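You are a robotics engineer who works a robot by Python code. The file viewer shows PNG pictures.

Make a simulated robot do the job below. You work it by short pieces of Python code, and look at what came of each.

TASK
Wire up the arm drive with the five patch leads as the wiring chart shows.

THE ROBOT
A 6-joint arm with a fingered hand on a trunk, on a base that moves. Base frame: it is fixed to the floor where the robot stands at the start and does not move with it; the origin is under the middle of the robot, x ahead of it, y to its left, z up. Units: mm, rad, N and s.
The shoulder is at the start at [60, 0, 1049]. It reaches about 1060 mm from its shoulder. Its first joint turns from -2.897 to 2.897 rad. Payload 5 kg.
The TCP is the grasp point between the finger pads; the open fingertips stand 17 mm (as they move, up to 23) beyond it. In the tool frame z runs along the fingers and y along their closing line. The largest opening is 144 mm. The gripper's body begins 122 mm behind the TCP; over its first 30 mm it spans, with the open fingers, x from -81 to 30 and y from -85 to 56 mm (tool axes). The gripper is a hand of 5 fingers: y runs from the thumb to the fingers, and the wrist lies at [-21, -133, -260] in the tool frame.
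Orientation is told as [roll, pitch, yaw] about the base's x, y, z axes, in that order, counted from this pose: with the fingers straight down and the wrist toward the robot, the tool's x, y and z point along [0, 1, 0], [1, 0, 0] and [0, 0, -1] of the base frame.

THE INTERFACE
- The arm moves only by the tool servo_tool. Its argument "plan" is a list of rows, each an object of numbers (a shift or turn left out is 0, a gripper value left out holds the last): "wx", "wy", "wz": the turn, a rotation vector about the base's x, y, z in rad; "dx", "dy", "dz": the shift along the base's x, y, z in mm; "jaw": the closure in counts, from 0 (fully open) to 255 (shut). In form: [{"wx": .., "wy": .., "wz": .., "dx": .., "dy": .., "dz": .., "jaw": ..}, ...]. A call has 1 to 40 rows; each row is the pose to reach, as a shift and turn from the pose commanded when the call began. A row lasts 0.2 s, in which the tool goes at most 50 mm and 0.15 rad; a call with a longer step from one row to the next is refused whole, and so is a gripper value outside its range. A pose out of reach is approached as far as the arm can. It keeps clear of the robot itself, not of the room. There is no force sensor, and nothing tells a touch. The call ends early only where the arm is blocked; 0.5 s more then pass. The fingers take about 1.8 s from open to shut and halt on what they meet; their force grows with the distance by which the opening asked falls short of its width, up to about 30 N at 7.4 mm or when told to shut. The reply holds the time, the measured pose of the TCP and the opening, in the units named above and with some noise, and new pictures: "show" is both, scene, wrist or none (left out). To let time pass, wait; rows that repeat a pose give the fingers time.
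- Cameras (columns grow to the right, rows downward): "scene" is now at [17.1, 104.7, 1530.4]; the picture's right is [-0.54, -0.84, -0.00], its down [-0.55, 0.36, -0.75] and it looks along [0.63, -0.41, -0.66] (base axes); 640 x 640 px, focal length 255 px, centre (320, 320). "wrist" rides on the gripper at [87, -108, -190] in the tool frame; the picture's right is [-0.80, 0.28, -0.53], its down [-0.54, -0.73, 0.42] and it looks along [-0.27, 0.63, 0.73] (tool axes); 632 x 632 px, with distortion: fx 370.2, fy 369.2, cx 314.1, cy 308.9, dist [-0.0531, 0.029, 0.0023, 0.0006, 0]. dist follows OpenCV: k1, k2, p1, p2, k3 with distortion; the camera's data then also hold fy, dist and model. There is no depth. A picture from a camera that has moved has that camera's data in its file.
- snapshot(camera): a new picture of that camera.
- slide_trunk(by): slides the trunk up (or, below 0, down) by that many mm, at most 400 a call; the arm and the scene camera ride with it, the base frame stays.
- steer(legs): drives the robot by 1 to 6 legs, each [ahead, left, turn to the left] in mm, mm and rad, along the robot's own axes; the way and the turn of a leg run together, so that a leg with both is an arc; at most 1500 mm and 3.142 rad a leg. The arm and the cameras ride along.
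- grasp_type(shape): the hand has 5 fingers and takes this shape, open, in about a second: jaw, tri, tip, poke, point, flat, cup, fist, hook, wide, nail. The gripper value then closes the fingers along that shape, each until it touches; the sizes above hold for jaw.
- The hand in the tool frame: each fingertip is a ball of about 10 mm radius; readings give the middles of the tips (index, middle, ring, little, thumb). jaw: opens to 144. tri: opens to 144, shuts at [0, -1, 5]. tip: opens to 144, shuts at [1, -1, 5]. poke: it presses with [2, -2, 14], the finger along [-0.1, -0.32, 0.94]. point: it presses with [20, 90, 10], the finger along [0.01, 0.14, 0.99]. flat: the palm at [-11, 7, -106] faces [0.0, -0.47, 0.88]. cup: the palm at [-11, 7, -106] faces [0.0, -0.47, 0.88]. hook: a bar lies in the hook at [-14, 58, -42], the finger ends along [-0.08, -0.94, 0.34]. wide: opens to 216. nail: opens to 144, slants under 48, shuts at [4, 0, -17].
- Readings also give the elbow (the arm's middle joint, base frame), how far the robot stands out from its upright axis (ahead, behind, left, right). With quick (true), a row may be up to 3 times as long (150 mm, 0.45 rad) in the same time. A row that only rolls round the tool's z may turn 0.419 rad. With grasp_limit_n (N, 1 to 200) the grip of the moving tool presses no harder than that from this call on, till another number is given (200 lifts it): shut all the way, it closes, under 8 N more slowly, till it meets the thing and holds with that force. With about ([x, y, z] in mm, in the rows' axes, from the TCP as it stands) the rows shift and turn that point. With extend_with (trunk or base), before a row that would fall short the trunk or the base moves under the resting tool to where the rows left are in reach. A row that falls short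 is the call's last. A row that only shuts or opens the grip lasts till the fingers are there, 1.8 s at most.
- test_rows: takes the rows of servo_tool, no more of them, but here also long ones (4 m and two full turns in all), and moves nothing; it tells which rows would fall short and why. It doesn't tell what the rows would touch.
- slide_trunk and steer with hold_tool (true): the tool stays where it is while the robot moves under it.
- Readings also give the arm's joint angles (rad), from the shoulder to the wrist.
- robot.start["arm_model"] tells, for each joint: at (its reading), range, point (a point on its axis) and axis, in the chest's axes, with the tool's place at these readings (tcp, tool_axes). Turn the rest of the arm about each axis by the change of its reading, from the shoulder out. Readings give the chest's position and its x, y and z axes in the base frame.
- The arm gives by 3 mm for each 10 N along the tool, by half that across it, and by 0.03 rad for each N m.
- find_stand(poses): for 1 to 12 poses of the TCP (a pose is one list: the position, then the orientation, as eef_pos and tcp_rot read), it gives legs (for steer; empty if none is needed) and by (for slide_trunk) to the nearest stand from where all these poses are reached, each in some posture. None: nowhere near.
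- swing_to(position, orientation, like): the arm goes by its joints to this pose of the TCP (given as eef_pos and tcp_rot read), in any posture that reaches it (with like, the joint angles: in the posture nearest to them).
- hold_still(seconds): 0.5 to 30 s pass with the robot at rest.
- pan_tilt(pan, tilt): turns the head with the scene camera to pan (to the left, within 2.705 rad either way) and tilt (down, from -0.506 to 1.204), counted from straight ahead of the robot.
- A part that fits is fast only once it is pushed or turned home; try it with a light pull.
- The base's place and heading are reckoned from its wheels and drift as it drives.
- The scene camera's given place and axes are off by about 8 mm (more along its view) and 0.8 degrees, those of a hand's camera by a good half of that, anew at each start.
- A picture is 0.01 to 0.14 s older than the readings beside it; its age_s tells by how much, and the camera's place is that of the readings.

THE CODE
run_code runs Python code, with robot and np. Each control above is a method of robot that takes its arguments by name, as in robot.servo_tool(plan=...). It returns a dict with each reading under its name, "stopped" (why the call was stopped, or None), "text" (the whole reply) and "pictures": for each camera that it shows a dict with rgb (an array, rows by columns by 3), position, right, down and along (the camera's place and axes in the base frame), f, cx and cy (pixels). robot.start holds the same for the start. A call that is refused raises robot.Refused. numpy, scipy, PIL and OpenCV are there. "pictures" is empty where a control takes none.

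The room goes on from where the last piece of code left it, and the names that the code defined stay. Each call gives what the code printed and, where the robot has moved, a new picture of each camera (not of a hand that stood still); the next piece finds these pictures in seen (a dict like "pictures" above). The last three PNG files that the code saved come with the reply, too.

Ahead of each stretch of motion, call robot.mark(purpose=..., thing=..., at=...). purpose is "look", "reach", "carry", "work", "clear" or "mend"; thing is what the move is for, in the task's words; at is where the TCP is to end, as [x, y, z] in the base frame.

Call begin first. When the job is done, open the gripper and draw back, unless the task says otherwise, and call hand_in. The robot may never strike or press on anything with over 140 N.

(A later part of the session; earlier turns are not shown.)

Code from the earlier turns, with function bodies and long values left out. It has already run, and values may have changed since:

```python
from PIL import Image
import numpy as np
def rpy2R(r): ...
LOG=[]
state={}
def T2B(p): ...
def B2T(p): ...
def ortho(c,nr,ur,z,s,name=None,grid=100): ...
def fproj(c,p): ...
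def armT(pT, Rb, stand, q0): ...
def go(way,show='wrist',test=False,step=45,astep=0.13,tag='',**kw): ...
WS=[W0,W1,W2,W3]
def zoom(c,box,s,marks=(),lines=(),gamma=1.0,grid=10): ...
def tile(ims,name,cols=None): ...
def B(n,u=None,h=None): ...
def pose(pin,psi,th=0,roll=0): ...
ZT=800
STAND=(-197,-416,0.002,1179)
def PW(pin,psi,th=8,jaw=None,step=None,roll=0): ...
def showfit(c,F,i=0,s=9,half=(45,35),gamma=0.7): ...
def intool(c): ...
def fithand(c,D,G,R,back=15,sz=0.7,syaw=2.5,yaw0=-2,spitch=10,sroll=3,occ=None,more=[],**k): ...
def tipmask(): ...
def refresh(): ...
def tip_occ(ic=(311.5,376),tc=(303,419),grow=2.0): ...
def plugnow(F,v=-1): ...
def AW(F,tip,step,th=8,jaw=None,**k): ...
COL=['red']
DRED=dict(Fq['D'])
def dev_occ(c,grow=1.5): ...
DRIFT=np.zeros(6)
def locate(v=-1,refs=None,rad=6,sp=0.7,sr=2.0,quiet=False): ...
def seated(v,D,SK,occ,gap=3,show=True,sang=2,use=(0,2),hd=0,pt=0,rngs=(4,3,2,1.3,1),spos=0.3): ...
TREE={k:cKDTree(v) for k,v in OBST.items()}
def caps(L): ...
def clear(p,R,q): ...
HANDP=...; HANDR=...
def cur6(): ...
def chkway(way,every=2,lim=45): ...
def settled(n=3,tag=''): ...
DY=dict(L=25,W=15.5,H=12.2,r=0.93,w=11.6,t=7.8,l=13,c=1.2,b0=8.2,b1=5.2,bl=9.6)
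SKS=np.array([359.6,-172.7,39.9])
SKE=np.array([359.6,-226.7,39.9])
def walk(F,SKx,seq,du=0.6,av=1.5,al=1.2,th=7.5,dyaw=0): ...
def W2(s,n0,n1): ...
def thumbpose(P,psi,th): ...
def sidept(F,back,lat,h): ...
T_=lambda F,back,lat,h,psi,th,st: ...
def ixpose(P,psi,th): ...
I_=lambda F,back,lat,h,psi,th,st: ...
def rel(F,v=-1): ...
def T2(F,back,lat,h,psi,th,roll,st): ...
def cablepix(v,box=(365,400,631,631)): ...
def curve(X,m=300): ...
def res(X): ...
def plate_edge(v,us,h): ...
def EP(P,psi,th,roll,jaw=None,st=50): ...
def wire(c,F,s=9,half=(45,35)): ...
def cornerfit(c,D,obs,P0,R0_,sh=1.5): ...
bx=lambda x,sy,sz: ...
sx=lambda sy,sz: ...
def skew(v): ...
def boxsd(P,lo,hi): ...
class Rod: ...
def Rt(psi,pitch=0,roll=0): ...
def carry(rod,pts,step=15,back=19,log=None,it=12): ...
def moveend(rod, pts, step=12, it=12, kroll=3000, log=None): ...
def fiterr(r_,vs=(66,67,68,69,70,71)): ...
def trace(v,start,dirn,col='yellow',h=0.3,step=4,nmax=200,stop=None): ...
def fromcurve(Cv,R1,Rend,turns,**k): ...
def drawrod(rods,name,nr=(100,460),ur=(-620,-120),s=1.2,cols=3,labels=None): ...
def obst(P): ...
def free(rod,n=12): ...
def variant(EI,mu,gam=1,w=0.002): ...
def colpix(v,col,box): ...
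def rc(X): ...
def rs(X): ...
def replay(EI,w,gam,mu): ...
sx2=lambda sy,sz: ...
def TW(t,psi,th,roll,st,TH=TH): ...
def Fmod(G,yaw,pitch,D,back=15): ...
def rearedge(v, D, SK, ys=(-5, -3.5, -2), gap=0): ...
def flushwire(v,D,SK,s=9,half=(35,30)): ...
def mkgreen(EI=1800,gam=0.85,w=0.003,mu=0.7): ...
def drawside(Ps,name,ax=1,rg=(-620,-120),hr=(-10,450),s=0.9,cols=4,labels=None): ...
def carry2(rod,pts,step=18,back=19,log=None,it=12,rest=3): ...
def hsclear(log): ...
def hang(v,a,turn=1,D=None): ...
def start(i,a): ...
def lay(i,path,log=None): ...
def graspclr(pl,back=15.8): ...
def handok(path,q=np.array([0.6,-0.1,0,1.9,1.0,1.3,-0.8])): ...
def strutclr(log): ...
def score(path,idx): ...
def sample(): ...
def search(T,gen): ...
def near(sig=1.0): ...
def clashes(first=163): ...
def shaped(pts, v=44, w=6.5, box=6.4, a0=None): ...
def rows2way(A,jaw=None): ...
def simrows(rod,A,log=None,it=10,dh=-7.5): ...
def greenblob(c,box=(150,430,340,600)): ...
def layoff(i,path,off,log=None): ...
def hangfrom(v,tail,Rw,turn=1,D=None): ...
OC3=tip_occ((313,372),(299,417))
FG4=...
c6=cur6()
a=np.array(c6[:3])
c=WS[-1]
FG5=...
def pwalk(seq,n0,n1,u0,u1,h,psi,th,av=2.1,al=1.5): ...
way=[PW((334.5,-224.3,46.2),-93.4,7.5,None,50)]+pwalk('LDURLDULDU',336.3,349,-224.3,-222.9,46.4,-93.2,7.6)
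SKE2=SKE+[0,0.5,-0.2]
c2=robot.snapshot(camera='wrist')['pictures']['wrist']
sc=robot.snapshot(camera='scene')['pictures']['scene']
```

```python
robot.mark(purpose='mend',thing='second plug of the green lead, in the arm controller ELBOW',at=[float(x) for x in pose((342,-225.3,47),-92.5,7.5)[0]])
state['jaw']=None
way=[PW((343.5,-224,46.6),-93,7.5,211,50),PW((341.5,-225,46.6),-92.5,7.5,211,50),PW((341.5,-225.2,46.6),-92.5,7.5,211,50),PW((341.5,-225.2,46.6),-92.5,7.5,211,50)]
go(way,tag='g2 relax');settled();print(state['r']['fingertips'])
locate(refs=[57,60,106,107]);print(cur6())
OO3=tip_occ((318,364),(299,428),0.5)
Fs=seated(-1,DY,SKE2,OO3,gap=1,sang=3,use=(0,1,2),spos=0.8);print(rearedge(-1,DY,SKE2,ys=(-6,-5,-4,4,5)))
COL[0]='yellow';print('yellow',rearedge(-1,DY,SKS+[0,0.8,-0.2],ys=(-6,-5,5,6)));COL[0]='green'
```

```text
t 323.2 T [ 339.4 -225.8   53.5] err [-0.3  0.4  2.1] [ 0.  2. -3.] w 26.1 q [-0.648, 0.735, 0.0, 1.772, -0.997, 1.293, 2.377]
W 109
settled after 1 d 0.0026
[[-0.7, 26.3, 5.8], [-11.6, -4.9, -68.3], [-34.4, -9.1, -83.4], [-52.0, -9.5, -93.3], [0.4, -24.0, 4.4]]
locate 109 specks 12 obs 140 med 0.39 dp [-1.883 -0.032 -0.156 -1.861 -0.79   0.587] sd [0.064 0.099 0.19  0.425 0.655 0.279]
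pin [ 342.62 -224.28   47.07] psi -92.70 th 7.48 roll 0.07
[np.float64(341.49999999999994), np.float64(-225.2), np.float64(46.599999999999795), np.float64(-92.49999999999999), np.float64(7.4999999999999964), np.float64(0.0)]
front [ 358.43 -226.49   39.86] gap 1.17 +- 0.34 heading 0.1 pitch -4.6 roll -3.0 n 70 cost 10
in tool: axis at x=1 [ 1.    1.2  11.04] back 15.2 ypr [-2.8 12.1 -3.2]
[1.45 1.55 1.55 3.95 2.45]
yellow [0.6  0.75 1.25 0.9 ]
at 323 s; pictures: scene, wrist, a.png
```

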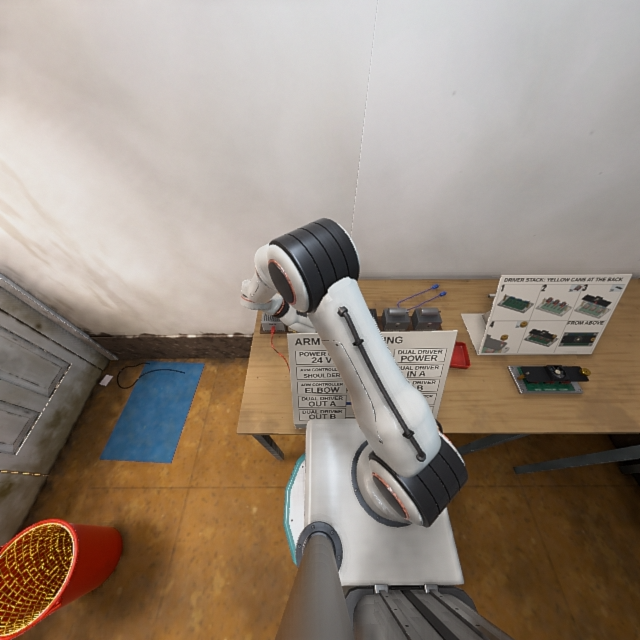

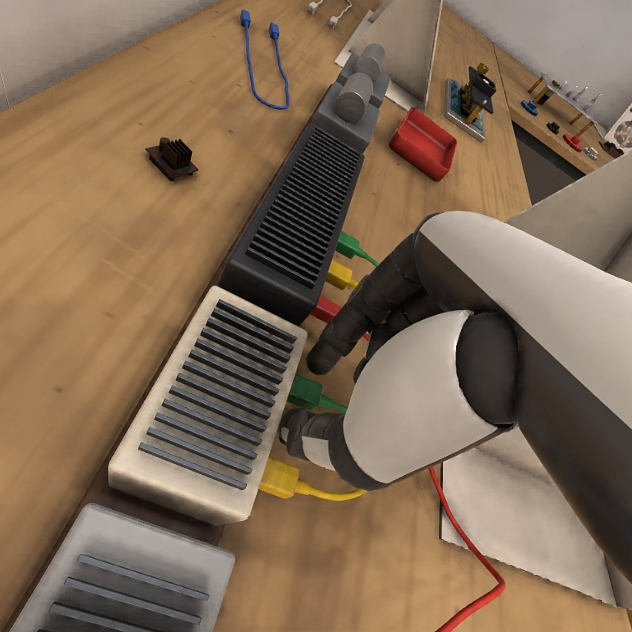

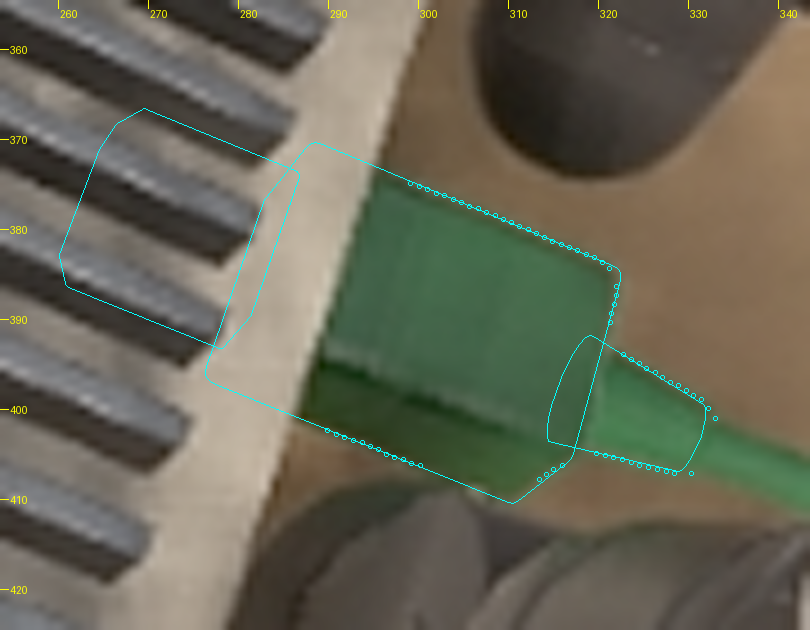

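```python
robot.mark(purpose='work',thing='second plug of the green lead, home into the arm controller ELBOW',at=[float(x) for x in pose((344,-225.3,47),-92,7.5)[0]])
way=[PW((342,-225.8,46.6),-91.5,7.5,255,50)]*2+pwalk('DLUD',344,348.5,-225.6,-224.6,46.2,-91,7.5,av=1.8,al=1.2)
go(way,tag='g2 home',grasp_limit_n=22);settled();print(state['r']['fingertips'])
locate(refs=[57,60,107,109]);print(cur6())
Fs=seated(-1,DY,SKE2,tip_occ((313,373),(304,418),0.5),gap=0.7,sang=3,use=(0,1,2));print(rearedge(-1,DY,SKE2,ys=(-6,-5,-4,-3,-2)))
COL[0]='yellow';print('yellow',rearedge(-1,DY,SKS+[0,0.8,-0.2],ys=(-6,-5,5,6)));COL[0]='green'
```

```text
t 325.7 T [ 343.7 -226.4   51.3] err [-3.2 -0.3  0.3] [-3.  8. -6.] w 9.3 q [-0.644, 0.738, 0.0, 1.768, -1.005, 1.288, 2.36]
W 110
settled after 1 d 0.0031
[[0.5, 15.4, 6.0], [-11.8, -3.2, -82.7], [-35.9, -7.4, -92.7], [-52.3, -8.4, -100.1], [-1.7, -15.2, 4.1]]
locate 110 specks 12 obs 185 med 0.59 dp [-0.109  0.271 -0.043  0.42  -1.889  0.891] sd [0.048 0.073 0.143 0.417 0.732 0.26 ]
pin [ 345.05 -224.58   45.89] psi -91.33 th 7.23 roll 0.26
[np.float64(348.49999999999994), np.float64(-224.6), np.float64(46.19999999999982), np.float64(-91.0), np.float64(7.4999999999999964), np.float64(0.0)]
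front [ 358.83 -226.19   39.69] gap 0.77 +- 0.39 heading 1.5 pitch -0.4 roll -0.0 n 13 cost 2
in tool: axis at x=1 [ 1.    0.9  11.16] back 13.1 ypr [-2.8  7.6  0.2]
[0.9  0.75 0.9  0.95 0.85]
yellow [0.65 0.7  1.2  0.9 ]
at 326 s; pictures: scene, wrist, a.png
```

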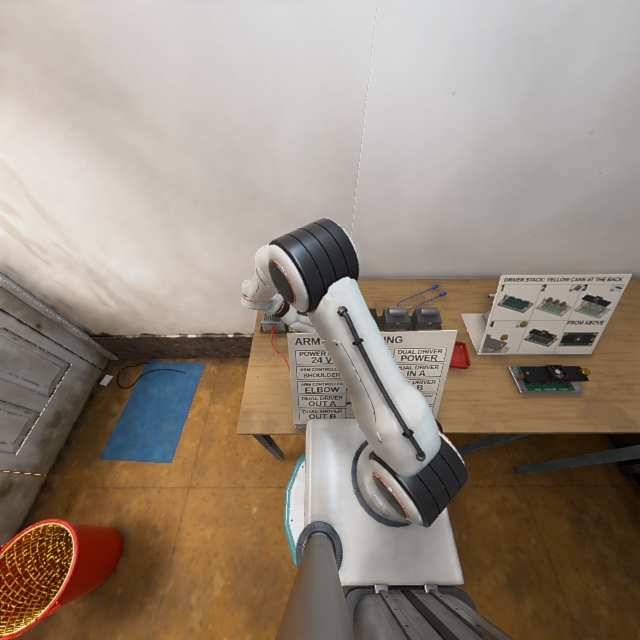

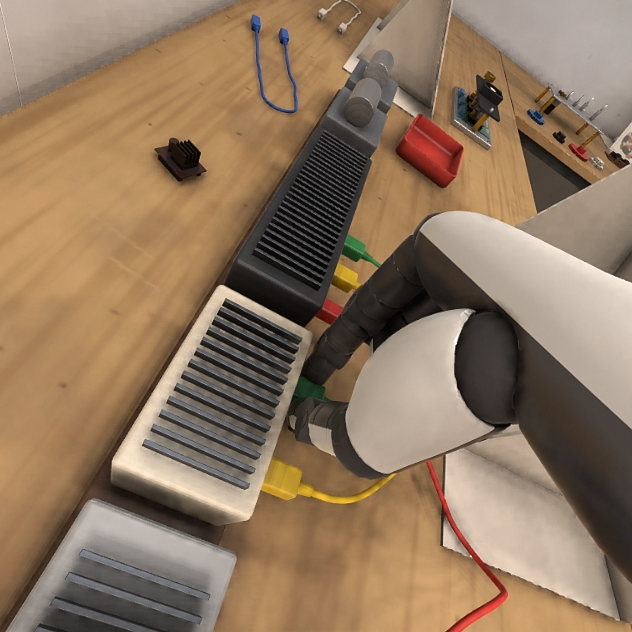

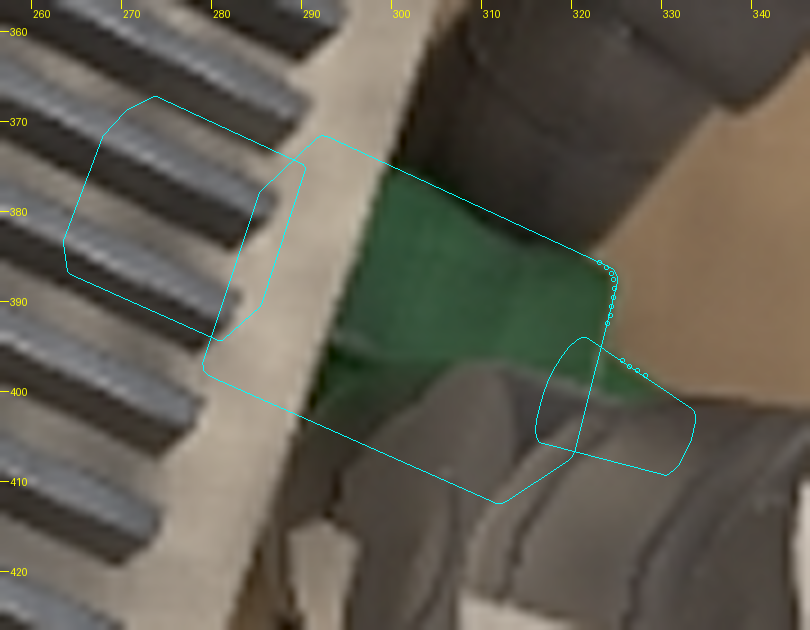

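```python
way=pwalk('UD',349.5,350.8,-224.3,-223.8,46.4,-91,7.5,av=1.5,al=1.0)+[PW((n,u,46.6),-91,7.5,None,50) for n,u in((347,-224.5),(343,-225.2),(340.5,-225.5),(340.5,-225.5))]
go(way,tag='g2 pull');settled();print(state['r']['fingertips'])
locate(refs=[57,107,109,110]);print(cur6())
Fs=seated(-1,DY,SKE2,tip_occ((311,373),(302,418),0.5),gap=0.7,sang=3,use=(0,1,2));print(rearedge(-1,DY,SKE2,ys=(-6,-5,-4,-3,-2)))
COL[0]='yellow';print('yellow',rearedge(-1,DY,SKS+[0,0.8,-0.2],ys=(-6,-5,5,6)));COL[0]='green'
```

```text
t 327.5 T [ 340.9 -225.5   51.5] err [2.2 0.5 0.1] [-1.  1.  0.] w 9.1 q [-0.649, 0.728, 0.0, 1.787, -1.009, 1.274, 2.377]
W 111
settled after 1 d 0.0022
[[0.5, 15.4, 6.0], [-11.8, -3.2, -82.7], [-34.9, -6.4, -93.2], [-52.1, -8.2, -101.5], [0.7, -16.1, 4.1]]
locate 111 specks 12 obs 300 med 0.75 dp [-0.38  -0.216  0.141 -1.063 -0.386  1.274] sd [0.038 0.055 0.112 0.316 0.523 0.233]
pin [ 343.05 -224.55   46.31] psi -91.02 th 7.43 roll 0.16
[np.float64(340.50000000000006), np.float64(-225.49999999999997), np.float64(46.599999999999795), np.float64(-91.0), np.float64(7.4999999999999964), np.float64(0.0)]
front [ 358.55 -226.16   39.67] gap 1.05 +- 0.38 heading 0.1 pitch 0.3 roll -0.7 n 11 cost 2
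in tool: axis at x=1 [ 1.    0.59 11.78] back 14.6 ypr [-1.1  7.1 -0.5]
[1.15 1.15 1.15 1.1  1.05]
yellow [0.75 0.85 1.15 0.85]
at 328 s; pictures: scene, wrist, a.png
```

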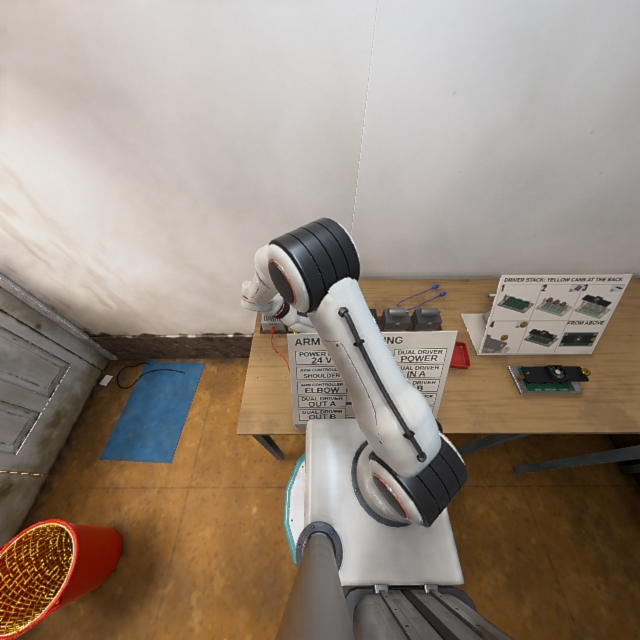

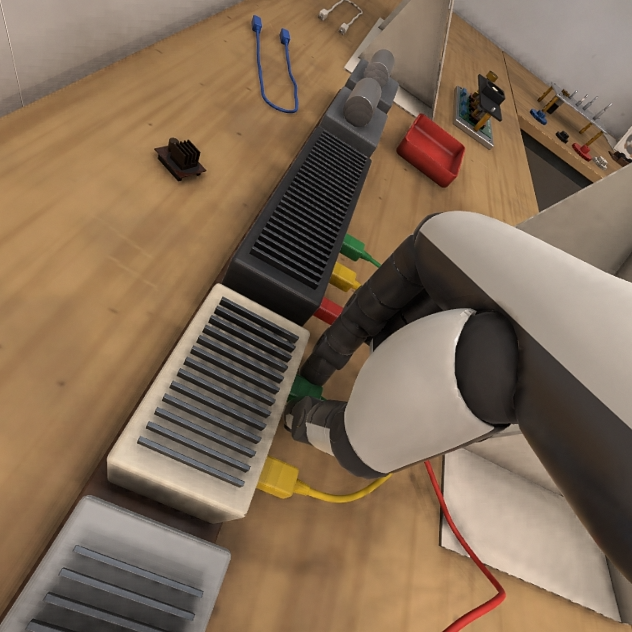

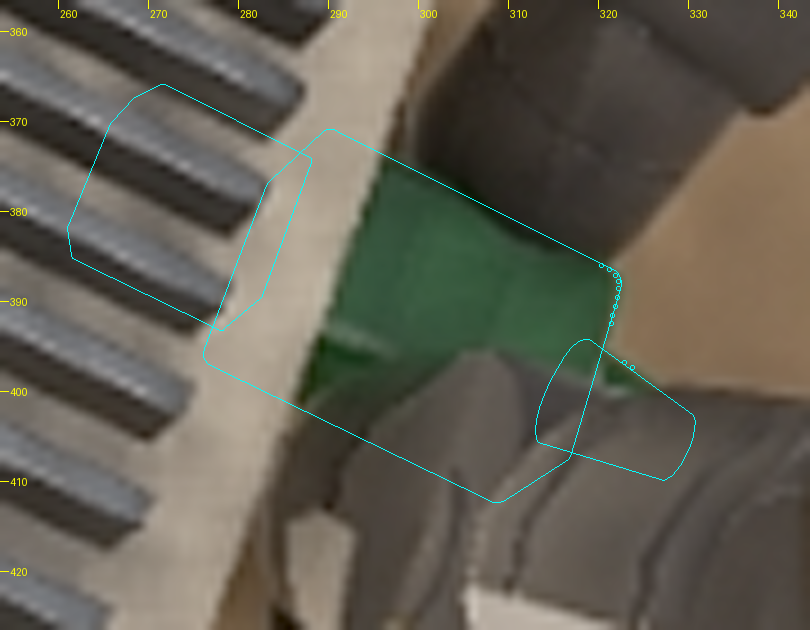

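```python
refresh()
tile([zoom(WS[100],(180,0,480,190),4,gamma=0.8),zoom(WS[95],(300,430,600,632),4,gamma=0.8)],'a.png',cols=1)
ortho(WS[100],(400,670),(-1280,-560),ZT+4,1.8,name='b.png',grid=50)
print(DRED);print(HANDP.shape,HANDR.shape);print(np.c_[HANDP,HANDR][::3].round())
for k in('card','wall','tray'): d=TREE[k].data;print(k,d.min(0).round(),d.max(0).round())
```

```text
{'L': np.float64(27.986614305934634), 'W': 12.55, 'H': 12.55, 'r': np.float64(0.9259757640993932), 'd': 5.2, 'l': 8.7, 'c': 1.0, 'b0': np.float64(8.355643038071944), 'b1': np.float64(5.150481953394905), 'bl': np.float64(9.707855860264154)}
(84, 3) (84,)
[[   0.  -20.    4.   11.]
 [   1.  -30.  -12.   13.]
 [   2.  -36.  -22.   14.]
 [   1.  -47.  -46.   15.]
 [   0.  -55.  -62.   18.]
 [   0.  -59. -103.   26.]
 [   1.   19.    6.   10.]
 [   3.   24.   -7.   11.]
 [   4.   28.  -15.   11.]
 [   8.   35.  -31.   12.]
 [  10.   40.  -42.   12.]
 [  15.   41.  -72.   14.]
 [  -5.   28.  -48.   13.]
 [ -37.   21.  -54.   13.]
 [ -10.    0.  -58.   12.]
 [ -36.   -9.  -69.   12.]
 [  15.   40. -105.   17.]
 [ -33.   39. -108.   17.]
 [   5.    0. -150.   32.]
 [ -29.    0. -150.   32.]
 [   5.  -55. -170.   32.]
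 [ -29.  -55. -170.   32.]
 [ -21.  -60. -163.   45.]
 [ -21. -104. -221.   49.]
 [  87. -108. -190.   24.]
 [  87. -117. -199.   24.]
 [  87. -108. -190.    8.]
 [  47. -109. -211.    8.]]
card [  256. -1265.     0.] [ 438. -848.  255.]
wall [  655. -1500.     0.] [655.   0. 700.]
tray [ 205. -805.    0.] [ 312. -665.   30.]
at 328 s; pictures: a.png, b.png
```

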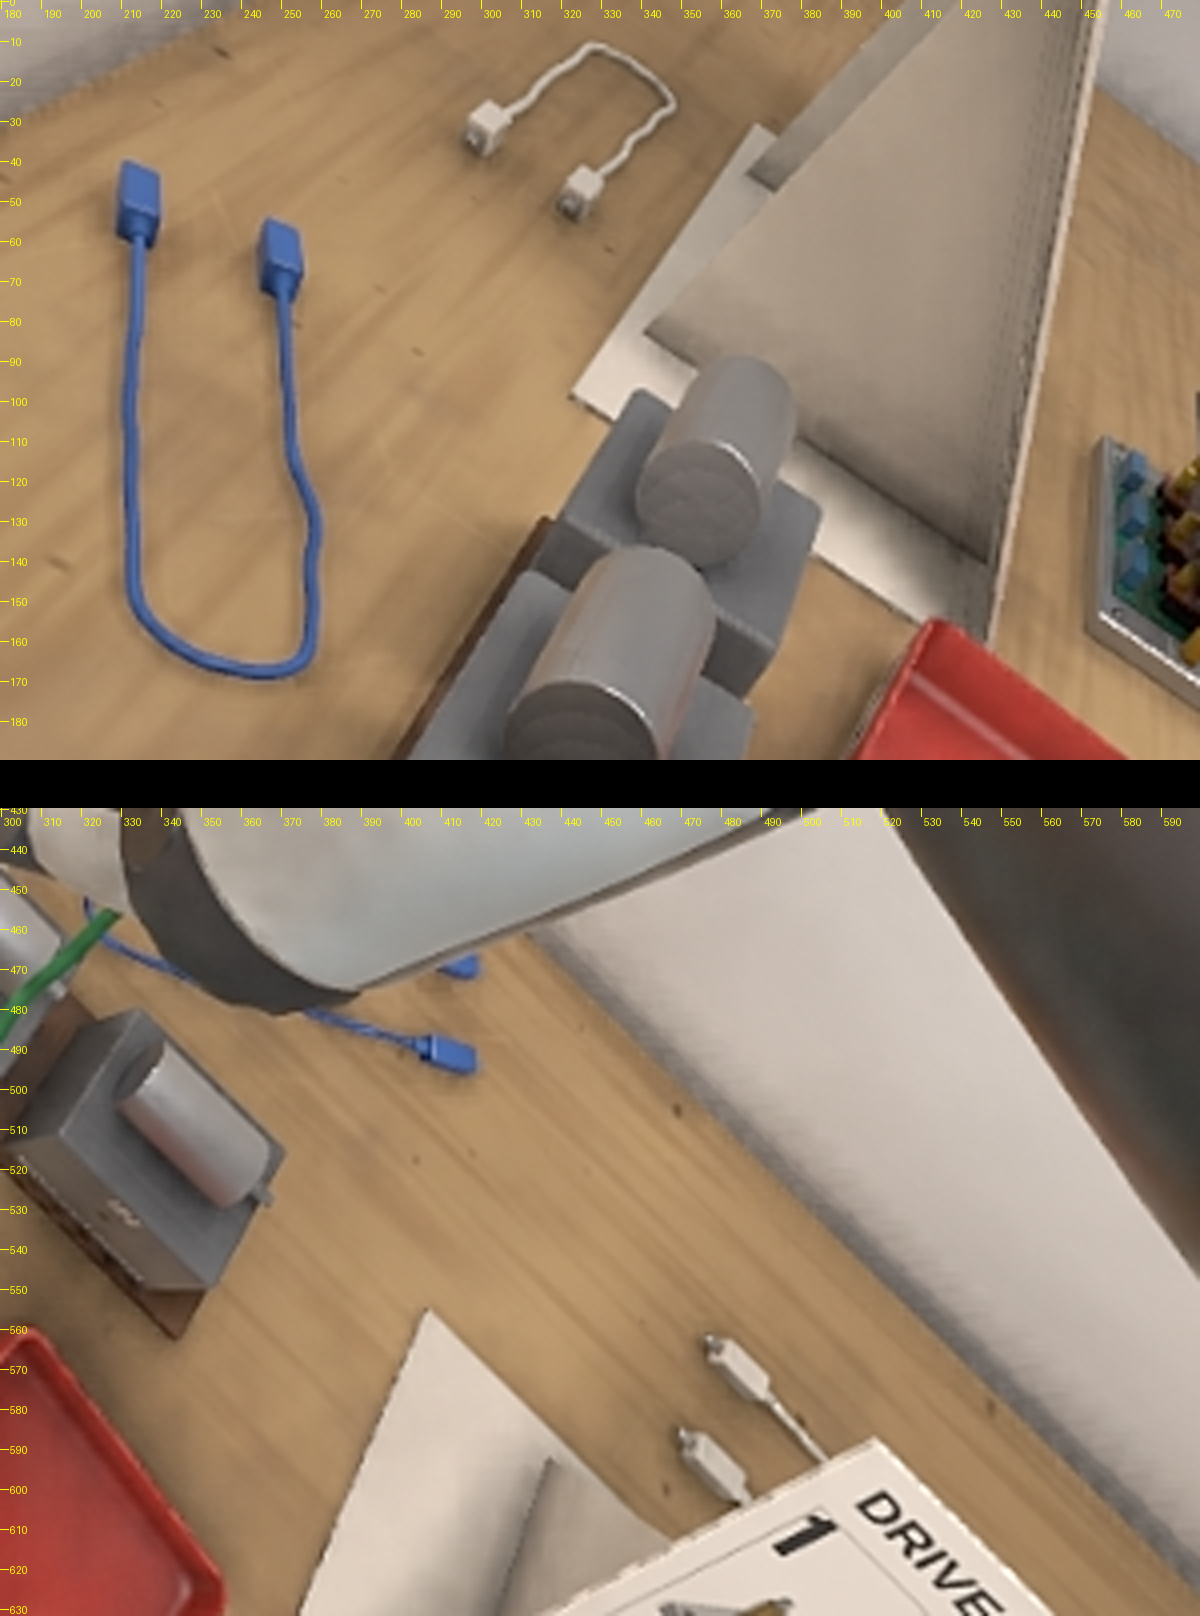

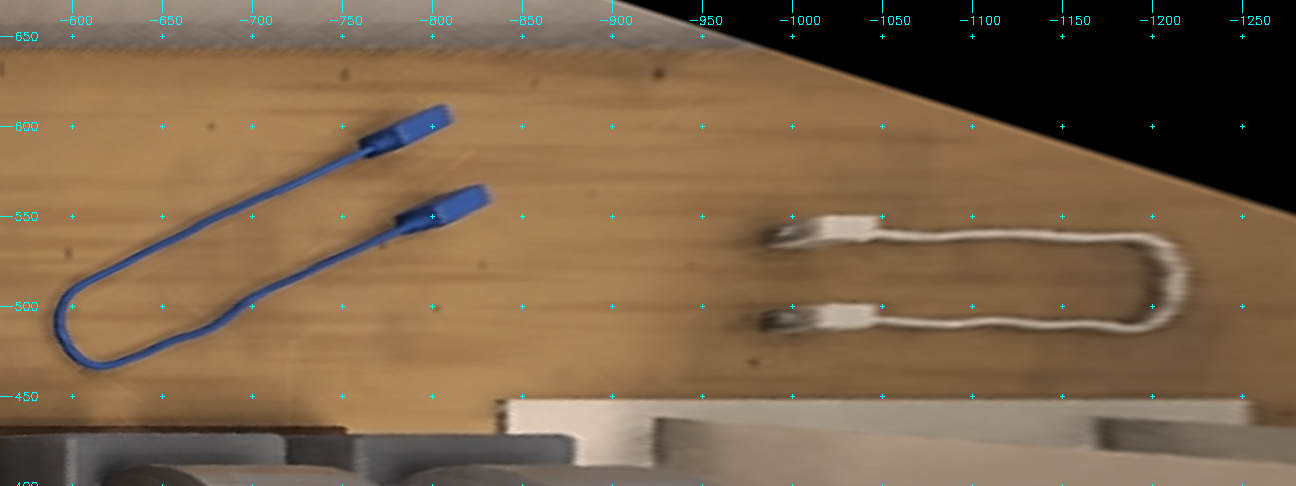

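```python
def bestq(p,R,seeds):
    best=None
    for q in seeds:
        q=np.array(q,float)
        for k in range(3): q,e,o=clear(p,R,q)
        m_=min(v[0] for v in o.values())
        if best is None or (e>1,-m_)<(best[1]>1,-best[3]): best=(q,e,o,m_)
    return best
SEEDS=[[0.4,0.9,0,1.5,-0.8,1.2,2.5],[0.5,0.9,0,1.5,1.0,0.4,-1.0],[0.5,0.9,0,1.5,-0.5,0.6,0.8]]
PL={'Ba':((555,-803),-155),'Bb':((597,-782),-155),'Wb':((542,-1022),0),'Wa':((493,-1021),0)}
for k,((n,u),ps) in PL.items():
    print(k)
    for roll in(0,8,15,22):
        for th in(-15,8,25):
            row=[]
            for d in([0,15,30,45,60,180] if k[0]=='B' else [45,30,15,0,-15,-30,-45,-60]):
                q,e,o,m_=bestq(*pose((n,u,12+roll*0.25),ps+d,th,roll),SEEDS);kk=min(o,key=lambda z:o[z][0]);row.append('%4d:%4.0f%s%s'%(ps+d,m_,kk[0],'!%-3.0f'%e if e>1 else '    '))
            print(' roll %2d th %3d'%(roll,th),''.join(row))
```

```text
Ba
 roll  0 th -15 -155: -41w!86 -140: -46w!73 -125: -46w!57 -110: -41w!39  -95: -11w!21   25: -14c    
 roll  0 th   8 -155: -45w!42 -140: -15w!37 -125: -16c    -110: -17w     -95:   9w      25:   1c!134
 roll  0 th  25 -155: -20w!26 -140: -10w    -125:  15w    -110:  29u     -95:  21u      25:   2w!187
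 roll  8 th -15 -155: -42w!72 -140: -45w!64 -125: -46w!53 -110: -32w!40  -95: -11w!37   25:  19w    
 roll  8 th   8 -155: -20w!24 -140: -21w!8  -125: -18w    -110:  -6w     -95:  14w      25:  -0w!132
 roll  8 th  25 -155:   1w    -140:  17w    -125:  25u    -110:  31u     -95:  36u      25: -10w!184
 roll 15 th -15 -155: -28w!60 -140: -31w!57 -125: -30w!51 -110: -22w!42  -95: -10w!53   25:   6w    
 roll 15 th   8 -155:  -3w!53 -140:  -6w    -125:  -3w    -110:   5w     -95:  17w      25: -11w!129
 roll 15 th  25 -155:  15u    -140:  19u    -125:  30u    -110:  36u     -95:  53u      25: -16w!184
 roll 22 th -15 -155: -16w!125-140: -14w!113-125: -10w!100-110: -11w!85  -95:  -9w!72   25:  -5w    
 roll 22 th   8 -155:  23w    -140:  17w    -125:  14w    -110:  16w     -95:  20w      25: -16w!127
 roll 22 th  25 -155:  12u    -140:  17u    -125:  36u    -110:  47u     -95:  24c      25: -28w!183
Bb
 roll  0 th -15 -155: -39w!103-140: -40w!91 -125: -39w!75 -110: -42w!57  -95: -49w!38   25:  -8w    
 roll  0 th   8 -155: -43w!60 -140: -44w!40 -125: -21w!24 -110:  -0w     -95: -15w      25: -12w!137
 roll  0 th  25 -155: -45w!36 -140: -22c!10 -125: -21w    -110:   2w     -95:  29w      25: -23w!184
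 roll  8 th -15 -155: -41w!89 -140: -43w!81 -125: -43w!71 -110: -42w!58  -95: -46w!44   25: -13w    
 roll  8 th   8 -155: -48w!43 -140: -27w!26 -125:  -5w!26 -110:  -2w     -95: -20w      25: -24w!133
 roll  8 th  25 -155: -20w!25 -140: -22w    -125:  -4w    -110:  17w     -95:  37w      25: -29w!185
 roll 15 th -15 -155: -45w!76 -140: -45w!73 -125: -46w!67 -110: -44w!59  -95: -47w!49   25: -16w    
 roll 15 th   8 -155: -21w!28 -140:  -5w!45 -125:  -6w!31 -110: -11w     -95: -24w      25: -28w!131
 roll 15 th  25 -155: -14w    -140:  -1w    -125:  15w    -110:  29w     -95:  43w      25: -24w!186
 roll 22 th -15 -155: -38w!64 -140: -45w!65 -125: -49w!64 -110: -47w!61  -95: -49w!56   25: -26w    
 roll 22 th   8 -155: -19w!13 -140: -22w!5  -125: -20w    -110: -21w     -95: -21w      25: -27w!131
 roll 22 th  25 -155:  13w    -140:  23w    -125:  32w    -110:  40w     -95:  46w      25: -34w!187
Wb
 roll  0 th -15   45: -33c!119  30: -41c!110  15: -42c!95    0: -36c!14  -15: -32c!7   -30: -27c!7   -45: -20c!14  -60: -34c!27 
 roll  0 th   8   45:  -7c!194  30: -13c!183  15: -26c!80    0: -36c!59  -15: -45c!40  -30: -46c!23  -45: -41c!10  -60: -32c!4  
 roll  0 th  25   45:  -8w!249  30:   8w!237  15: -11c!118   0: -45c!93  -15: -46c!66  -30: -39c!40  -45: -43c!16  -60: -41c    
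 roll  8 th -15   45: -22c!120  30: -15c!112  15: -23c!33    0: -23c!27  -15: -16c!25  -30: -16c!28  -45: -20c!36  -60: -27c!47 
 roll  8 th   8   45:   1w!196  30:  -1c!104  15:  -1c!89    0:  -4c!73  -15: -11c!57  -30: -16c!43  -45: -23c!32  -60: -25c!25 
 roll  8 th  25   45: -14w!252  30:  -3w!149  15:  15c!129   0: -14c!107 -15: -45c!84  -30: -45c!60  -45: -43c!38  -60: -40c!31 
 roll 15 th -15   45: -18c!121  30: -16c!47   15: -15c!42    0:  -9c!40  -15: -10c!42  -30: -12c!47  -45: -17c!55  -60: -20c!64 
 roll 15 th   8   45:  -7w!197  30:  -2c!108  15:  -4c!97    0:  -6c!85  -15:  -9c!73  -30: -12c!62  -45: -16c!51  -60: -18c!43 
 roll 15 th  25   45: -26w!254  30: -12w!225  15:   4w!139   0:  12c!120 -15: -11c!99  -30: -35c!78  -45: -45c!58  -60: -46c!35 
 roll 22 th -15   45:  -9c!53   30:  -6c!51   15:  -5c!52    0:  -5c!55  -15: -10c!60  -30: -13c!66  -45: -14c!74  -60: -19w!82 
 roll 22 th   8   45: -14w!118  30: -11w!167  15:  -1c!107   0:  -3c!99  -15:  -5c!90  -30:  -7c!80  -45:  -9c!71  -60: -11c!62 
 roll 22 th  25   45: -28w!254  30: -23w!221  15:  -5w!149   0:   8c!134 -15:  11c!116 -30:  -7c!96  -45: -27c!75  -60: -44c!54 
Wa
 roll  0 th -15   45: -45c!107  30: -38c!100  15: -37c!87    0: -41c     -15: -44c     -30: -48c     -45: -22c     -60: -23c!2  
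 roll  0 th   8   45: -17c!183  30: -41c!174  15: -40c!61    0: -44c!40  -15: -39c!20  -30: -42c!3   -45: -39c     -60: -45c    
 roll  0 th  25   45: -12c!239  30: -22c!228  15: -48c!101   0: -41c!76  -15: -40c!49  -30: -41c!22  -45: -37c     -60: -37c    
 roll  8 th -15   45: -42c!109  30: -44c!103  15: -42c!90    0: -35c!5   -15: -29c!2   -30: -12c!5   -45: -10c!12  -60: -15c!23 
 roll  8 th   8   45: -22c!185  30: -21c!178  15: -28c!69    0: -38c!53  -15: -44c!37  -30: -47c!23  -45: -47c!11  -60: -44c!3  
 roll  8 th  25   45:   6c!242  30: -12c!233  15: -23c!111   0: -42c!89  -15: -44c!66  -30: -40c!42  -45: -43c!19  -60: -38c    
 roll 15 th -15   45: -25c!110  30: -22c!105  15: -18c!20    0:  -9c!18  -15:  -6c!19  -30:  -3c!24  -45:  -5c!31  -60:  -9c!41 
 roll 15 th   8   45: -21c!187  30: -19c!180  15: -14c!78    0: -10c!65  -15: -20c!53  -30: -29c!41  -45: -35c!30  -60: -35c!22 
 roll 15 th  25   45:  22w!256  30:  16c!135  15:   5c!120   0: -24c!102 -15: -46c!81  -30: -46c!59  -45: -40c!40  -60: -44c!16 
 roll 22 th -15   45: -17c!111  30: -22c!29   15:  -3c!29    0:  -0c!32  -15:   2c!37  -30:  -1c!43  -45:  -3c!51  -60:  -4c!60 
 roll 22 th   8   45:   0c!188  30:   6c!93   15:  10c!87    0:  10c!79  -15:   8c!69  -30:  -3c!60  -45: -13c!50  -60: -20c!41 
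 roll 22 th  25   45:  12w!255  30:  16c!140  15:  22c!130   0:  11c!115 -15: -21c!97  -30: -49c!77  -45: -46c!60  -60: -41c!52
at 328 s; pictures: none, as the robot has not moved
```

```python
def pmap(k,ths,rolls,ds,seeds):
    (n,u),ps=PL[k];print(k)
    for roll in rolls:
        for th in ths:
            row=[]
            for d in ds:
                q,e,o,m_=bestq(*pose((n,u,12),ps+d,th,roll),seeds);kk=min(o,key=lambda z:o[z][0]);row.append('%4d:%4.0f%-3s%s'%(ps+d,m_,kk[:2]+str(o[kk][1])[:0],'!%-3.0f'%e if e>1 else ' q6 %.1f'%q[5]))
            print(' roll %2d th %3d'%(roll,th),' | '.join(row))
pmap('Ba',(20,28,35,42),(0,6),(0,10,20,30),SEEDS[:1])
pmap('Wb',(-20,-28,-35,-42,-50),(0,6),(0,-10,-20,-30),SEEDS[1:])
pmap('Wa',(-35,-42,-50),(0,6),(0,-10,-20,-30),SEEDS[1:])
tile([Image.fromarray(WS[i]['rgb']) for i in(95,92)],'a.png')
```

```text
Ba
 roll  0 th  20 -155: -24wa !23  | -145: -24ch !6   | -135: -16wa  q6 1.5 | -125:  -1wa  q6 1.2
 roll  0 th  28 -155: -28ch !13  | -145: -11wa  q6 1.6 | -135:   6wa  q6 1.3 | -125:  18un  q6 1.1
 roll  0 th  35 -155: -32ch !6   | -145:   5wa  q6 1.5 | -135:  11un  q6 1.2 | -125:   3un  q6 1.0
 roll  0 th  42 -155: -36ch  q6 1.8 | -145:   9un  q6 1.4 | -135:   5un  q6 1.2 | -125:  -7un  q6 1.0
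 roll  6 th  20 -155: -21ch !9   | -145:  -7wa  q6 1.6 | -135:   3wa  q6 1.3 | -125:  15wa  q6 1.1
 roll  6 th  28 -155:  -6ch  q6 1.7 | -145:  11wa  q6 1.4 | -135:  19un  q6 1.1 | -125:  15un  q6 0.9
 roll  6 th  35 -155:  10wa  q6 1.6 | -145:   7un  q6 1.3 | -135:   6un  q6 1.1 | -125:  -1un  q6 0.9
 roll  6 th  42 -155:  15un  q6 1.5 | -145:   2un  q6 1.2 | -135:  -3un  q6 1.0 | -125: -12un !5  
Wb
 roll  0 th -20    0: -38ca !4   |  -10: -32ca  q6 0.7 |  -20: -29ca !1   |  -30: -26ca !5  
 roll  0 th -28    0: -49ca  q6 0.4 |  -10: -32ca  q6 0.4 |  -20: -30ca  q6 0.5 |  -30: -35ch !3  
 roll  0 th -35    0: -45ca  q6 0.2 |  -10: -41ca  q6 0.3 |  -20: -19ca  q6 0.5 |  -30: -49ch !3  
 roll  0 th -42    0: -35ca  q6 -0.0 |  -10: -19ca  q6 0.3 |  -20:   7ca  q6 0.5 |  -30: -50ch !5  
 roll  0 th -50    0: -20ca  q6 -0.2 |  -10:  11ca  q6 0.4 |  -20:   1ch  q6 -0.6 |  -30: -41ch !8  
 roll  6 th -20    0: -27ca !14  |  -10: -23ca !14  |  -20: -23ca !16  |  -30: -20ch !21 
 roll  6 th -28    0: -28ca  q6 0.7 |  -10: -27ca !3   |  -20: -28ch !10  |  -30: -36ch !19 
 roll  6 th -35    0: -36ca  q6 0.4 |  -10: -23ca  q6 0.5 |  -20: -40ch !7   |  -30: -50ch !19 
 roll  6 th -42    0: -31ca  q6 0.2 |  -10:  -5ca  q6 0.5 |  -20: -52ch !4   |  -30: -49ch !21 
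 roll  6 th -50    0:  -2ca  q6 0.3 |  -10:  12ch  q6 -0.5 |  -20: -44ch !4   |  -30: -41ch !24 
Wa
 roll  0 th -35    0: -43ca  q6 0.1 |  -10: -45ca  q6 -0.1 |  -20: -40ca  q6 -0.3 |  -30: -17ca  q6 0.5
 roll  0 th -42    0: -44ca  q6 -0.1 |  -10: -44ca  q6 -0.2 |  -20: -15ca  q6 -0.4 |  -30:   9ca  q6 0.6
 roll  0 th -50    0: -45ca  q6 -0.3 |  -10: -12ca  q6 -0.4 |  -20:  18ca  q6 -0.6 |  -30:  20ch  q6 -0.7
 roll  6 th -35    0: -46ca  q6 0.2 |  -10: -45ca  q6 0.3 |  -20: -25ca  q6 0.5 |  -30:  -8ca  q6 0.8
 roll  6 th -42    0: -45ca  q6 -0.1 |  -10: -28ca  q6 -0.3 |  -20:  -4ca  q6 0.6 |  -30:  -8ch  q6 -0.8
 roll  6 th -50    0: -26ca  q6 -0.3 |  -10:   3ca  q6 -0.5 |  -20:  28ca  q6 0.7 |  -30: -36ch  q6 -0.9
at 328 s; pictures: a.png
```

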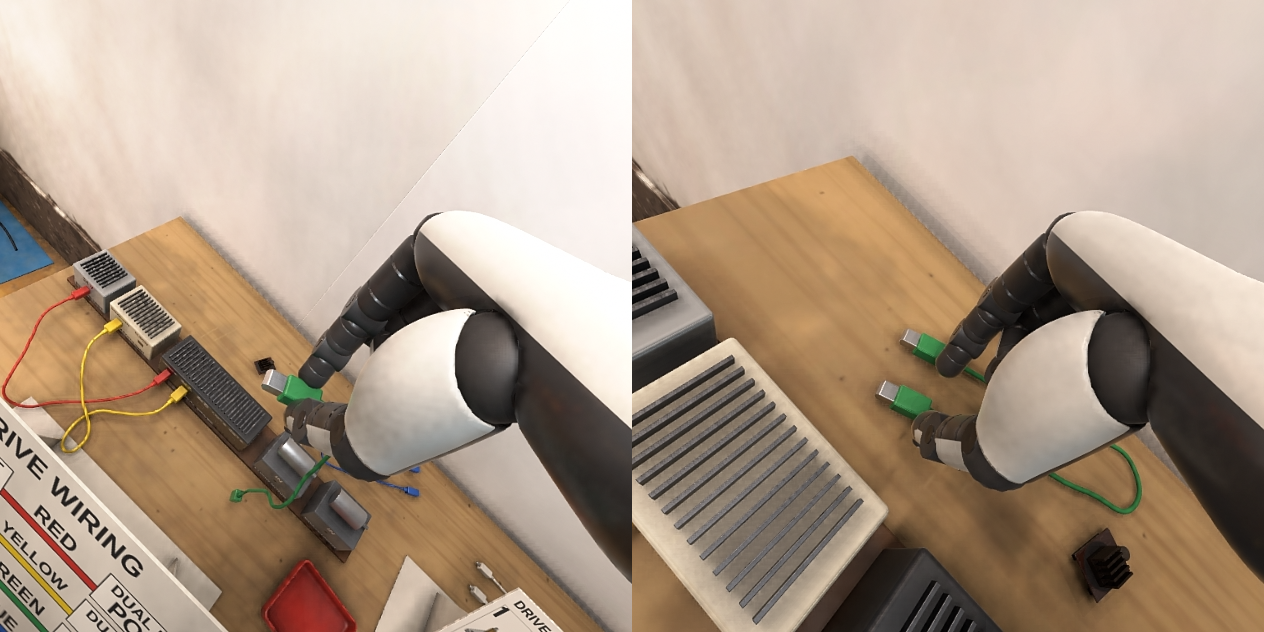

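```python
def pm(pin,psis,ths,rolls,seeds):
    for roll in rolls:
        for th in ths:
            row=[]
            for ps in psis:
                q,e,o,m_=bestq(*pose(pin,ps,th,roll),seeds);kk=min(o,key=lambda z:o[z][0]);row.append('%4d:%4.0f%s(%2d)%s'%(ps,m_,kk[:2],o[kk][1],'!%-3.0f   '%e if e>1 else ' q6 %.1f'%q[5]))
            print(' roll %2d th %3d'%(roll,th),' | '.join(row))
ST0=STAND
SP=[[0.5,0.9,0,1.5,1.0,0.5,-1.0],[0.5,0.9,0,1.5,-0.5,0.6,0.8]]
for su in(-416,-680):
    STAND=(-197,su,0.002,1179);print('STAND',su)
    print('Ba reversed');pm((555,-803,12),(5,15,25,35),(-25,-15,-8),(0,6),SP)
    print('OUT A reversed');pm((345,-418,47),(90,),(-20,-14,-8),(0,),[[0.4,0.6,0,2.0,1.1,1.0,-2.4]])
    print('Wb');pm((542,-1022,12),(-10,-20,-30,-45),(-12,-22,-32,-42),(0,6),SP)
STAND=ST0
print(DRIFT if 'DRIFT' in globals() else None)
```

```text
STAND -416
Ba reversed
 roll  0 th -25    5:  29un(12) q6 0.1 |   15:  24un(12) q6 0.2 |   25:  21ca(11) q6 0.4 |   35:  -4ca(11) q6 0.6
 roll  0 th -15    5:  30ca(11) q6 0.3 |   15:   8ca(11) q6 0.5 |   25: -14ca(11) q6 0.6 |   35: -29ca(11) q6 0.8
 roll  0 th  -8    5:   3ca(11) q6 0.5 |   15: -15ca(11) q6 0.7 |   25: -22ca(11) q6 0.8 |   35: -16ca(11) q6 1.1
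 roll  6 th -25    5:  31wa( 8) q6 0.2 |   15:  31wa( 8) q6 0.2 |   25:  31wa( 8) q6 0.3 |   35:  16ca(11) q6 0.5
 roll  6 th -15    5:  29wa( 8) q6 0.4 |   15:  25wa( 8) q6 0.5 |   25:  12ca(11) q6 0.6 |   35:  -1ca(11) q6 0.8
 roll  6 th  -8    5:  23ca(11) q6 0.6 |   15:  12ca(11) q6 0.7 |   25:   6ca(11) q6 0.9 |   35:   9ca(16) q6 -1.1
OUT A reversed
 roll  0 th -20   90:   3un( 0)!24    
 roll  0 th -14   90:   3un( 0)!7     
 roll  0 th  -8   90:   3un( 0) q6 1.0
Wb
 roll  0 th -12  -10: -33ca(16)!13     |  -20: -31ca(16)!9      |  -30: -24ca(16)!8      |  -45: -23ca(16)!13    
 roll  0 th -22  -10: -33ca(11) q6 0.6 |  -20: -29ca(16) q6 0.6 |  -30: -24ca(16)!4      |  -45: -36ch(14)!17    
 roll  0 th -32  -10: -37ca(16) q6 0.3 |  -20: -27ca(16) q6 0.5 |  -30: -43ch(14)!3      |  -45: -53ch(14)!24    
 roll  0 th -42  -10: -19ca(16) q6 0.3 |  -20:   7ca(16) q6 0.5 |  -30: -50ch(14)!5      |  -45: -45ch(14)!32    
 roll  6 th -12  -10: -26ca(16)!25     |  -20: -20ca(16)!24     |  -30: -19ca(16)!24     |  -45: -17ca(16)!29    
 roll  6 th -22  -10: -25ca(16)!11     |  -20: -23ca(16)!14     |  -30: -24ch(14)!21     |  -45: -34ch(14)!34    
 roll  6 th -32  -10: -24ca(16) q6 0.6 |  -20: -25ch(14)!10     |  -30: -44ch(14)!19     |  -45: -51ch(14)!40    
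 roll  6 th -42  -10:  -5ca(16) q6 0.5 |  -20: -52ch(14)!4      |  -30: -49ch(14)!21     |  -45: -48ch(14)!48    
STAND -680
Ba reversed
 roll  0 th -25    5:  29un(12) q6 -0.3 |   15:  24un(12) q6 -0.2 |   25:  21ca(11) q6 -0.2 |   35:  -4ca(11) q6 -0.3
 roll  0 th -15    5:  30ca(11) q6 -0.1 |   15:   8ca(11) q6 0.1 |   25: -14ca(11) q6 0.3 |   35: -29ca(11) q6 0.4
 roll  0 th  -8    5:   3ca(11) q6 0.1 |   15: -15ca(11) q6 0.2 |   25: -22ca(11) q6 0.4 |   35: -16ca(11) q6 0.5
 roll  6 th -25    5:  31wa( 8) q6 -0.3 |   15:  31wa( 8) q6 -0.2 |   25:  31wa( 8) q6 -0.1 |   35:  16ca(11) q6 0.1
 roll  6 th -15    5:  29wa( 8) q6 0.2 |   15:  25wa( 8) q6 0.1 |   25:  12ca(11) q6 0.2 |   35:  -1ca(11) q6 0.3
 roll  6 th  -8    5:  23ca(11) q6 0.2 |   15:  12ca(11) q6 0.3 |   25:   6ca(11) q6 0.4 |   35:   9ca(11) q6 0.5
OUT A reversed
 roll  0 th -20   90:   3un( 0)!8     
 roll  0 th -14   90:   3un( 0) q6 0.6
 roll  0 th  -8   90:   3un( 0) q6 0.7
Wb
 roll  0 th -12  -10: -30ca(11) q6 0.1 |  -20: -23ca(11) q6 -0.2 |  -30: -12ca(11) q6 -0.3 |  -45:   8ca(16) q6 0.6
 roll  0 th -22  -10: -33ca(11) q6 -0.2 |  -20: -15ca(11) q6 -0.3 |  -30:  -2ca(16) q6 0.5 |  -45:  19ca(16) q6 0.8
 roll  0 th -32  -10: -28ca(11) q6 -0.4 |  -20: -18ca(16) q6 0.5 |  -30:   4ca(16) q6 0.7 |  -45:  17wa( 8) q6 -1.0
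 roll  0 th -42  -10: -33ca(16) q6 0.6 |  -20:  -3ca(16) q6 0.7 |  -30:  14ca(16) q6 0.9 |  -45:   5wa( 9) q6 -1.2
 roll  6 th -12  -10:  -3ca(11) q6 0.3 |  -20:   5ca(11) q6 0.4 |  -30:  16ca(16) q6 0.5 |  -45:  28ca(16) q6 0.7
 roll  6 th -22  -10:  -2ca(11) q6 -0.3 |  -20:   9ca(16) q6 0.5 |  -30:  21ca(16) q6 0.6 |  -45:  22wa( 8) q6 -0.9
 roll  6 th -32  -10: -10ca(16) q6 0.5 |  -20:   8ca(16) q6 0.6 |  -30:  17wa( 8) q6 -0.8 |  -45:   9wa( 9) q6 -1.1
 roll  6 th -42  -10: -12ca(16) q6 0.6 |  -20:   8ca(16) q6 0.8 |  -30:  11wa( 8) q6 -1.0 |  -45:  -5wa( 9) q6 -1.4
[0. 0. 0. 0. 0. 0.]
at 328 s; pictures: none, as the robot has not moved
```

```python
rr=[r for t_,r in LOG if t_=='g1 high'][0];sc=rr['pictures']['scene'];print(sc.keys())
def sproj(c,P):
    d=np.atleast_2d(P)-np.array(c['position']);z=d@np.array(c['along']);return np.c_[c['cx']+c['f']*(d@np.array(c['right']))/z,c['cy']+c['f']*(d@np.array(c['down']))/z,z]
p=np.array(rr['eef_pos']);R=rpy2R(rr['tcp_rot']);q,e,pts=armT(B2T(p),R,STAND,np.array(rr['joint angles']))
A_,Ar=caps([(pts[3],(pts[3]+pts[5])/2,52,42),((pts[3]+pts[5])/2,pts[5],42,50)])
P_=np.r_[p+HANDP@R.T,T2B(A_)];Rr=np.r_[HANDR,Ar];uv=sproj(sc,P_)
mk=[(a[0],a[1],sc['f']*r_/a[2]) for a,r_ in zip(uv,Rr)][::3]
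tile([zoom(sc,(385,60,640,275),4,gamma=1.3),zoom(sc,(385,60,640,275),4,gamma=1.3,marks=mk)],'a.png',cols=1)
print((R.T@(T2B(pts)-p).T).T.round())
for i in(3,11,44,95):
    print(i,fproj(WS[i],B(410,-848,255))[0].round())
print(sproj(sc,B(410,-848,255)))
```

```text
dict_keys(['position', 'right', 'down', 'along', 'f', 'cx', 'cy', 'age_s', 'rgb'])
[[ 140. -363.  301.]
 [ 165. -364.  131.]
 [ 203. -389.   36.]
 [ 269. -420. -204.]
 [ 179. -327. -249.]
 [ -21. -133. -260.]
 [ -21.  -91. -204.]]
3 [568. 387.]
11 [215. 289.]
44 [ 385. -106.]
95 [513. 583.]
[[502.717 276.916 820.121]]
at 328 s; pictures: a.png
```

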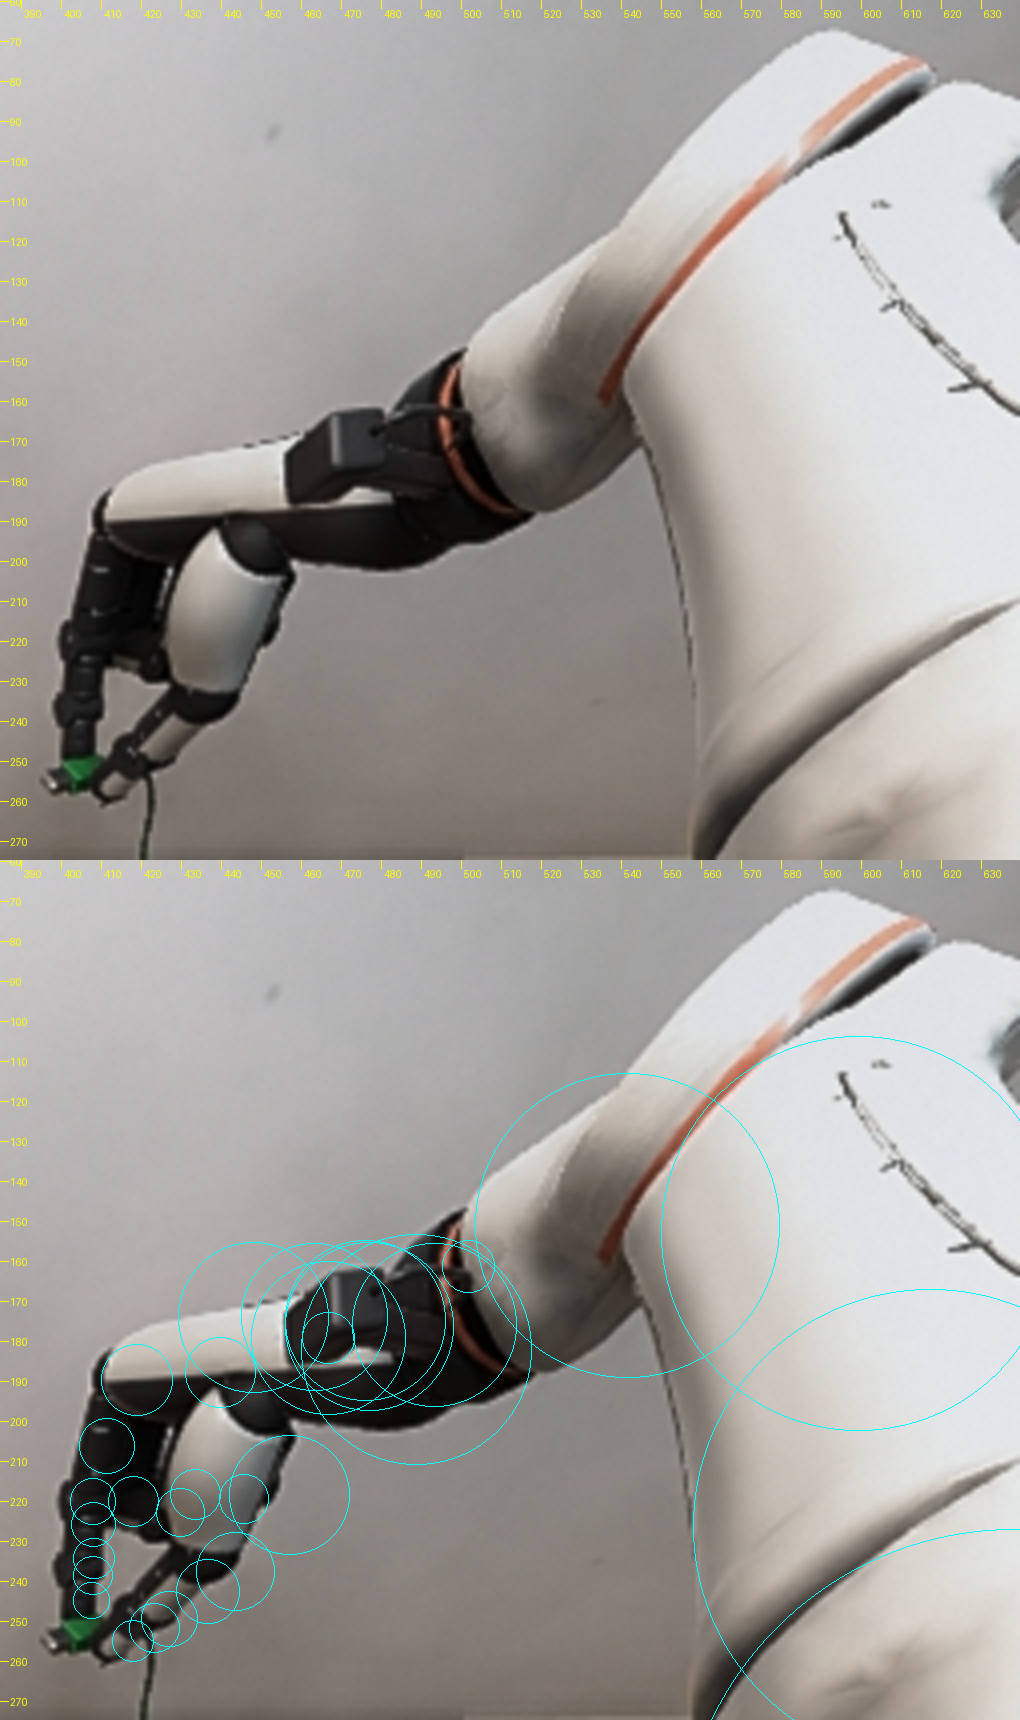

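```python
ims=[]
for i in(3,11,95):
    uv=fproj(WS[i],B(410,-848,255))[0];ims.append(zoom(WS[i],(uv[0]-35,uv[1]-35,uv[0]+35,uv[1]+35),6,gamma=0.8,marks=[uv]))
uv=sproj(sc,B(410,-848,255))[0];ims.append(zoom(sc,(uv[0]-17,uv[1]-17,uv[0]+18,uv[1]+18),12,gamma=1.2,marks=[uv[:2]],grid=5))
tile(ims,'a.png',cols=4)
tile([Image.fromarray(WS[i]['rgb']) for i in(3,11)],'b.png')
```

```text
at 328 s; pictures: a.png, b.png
```

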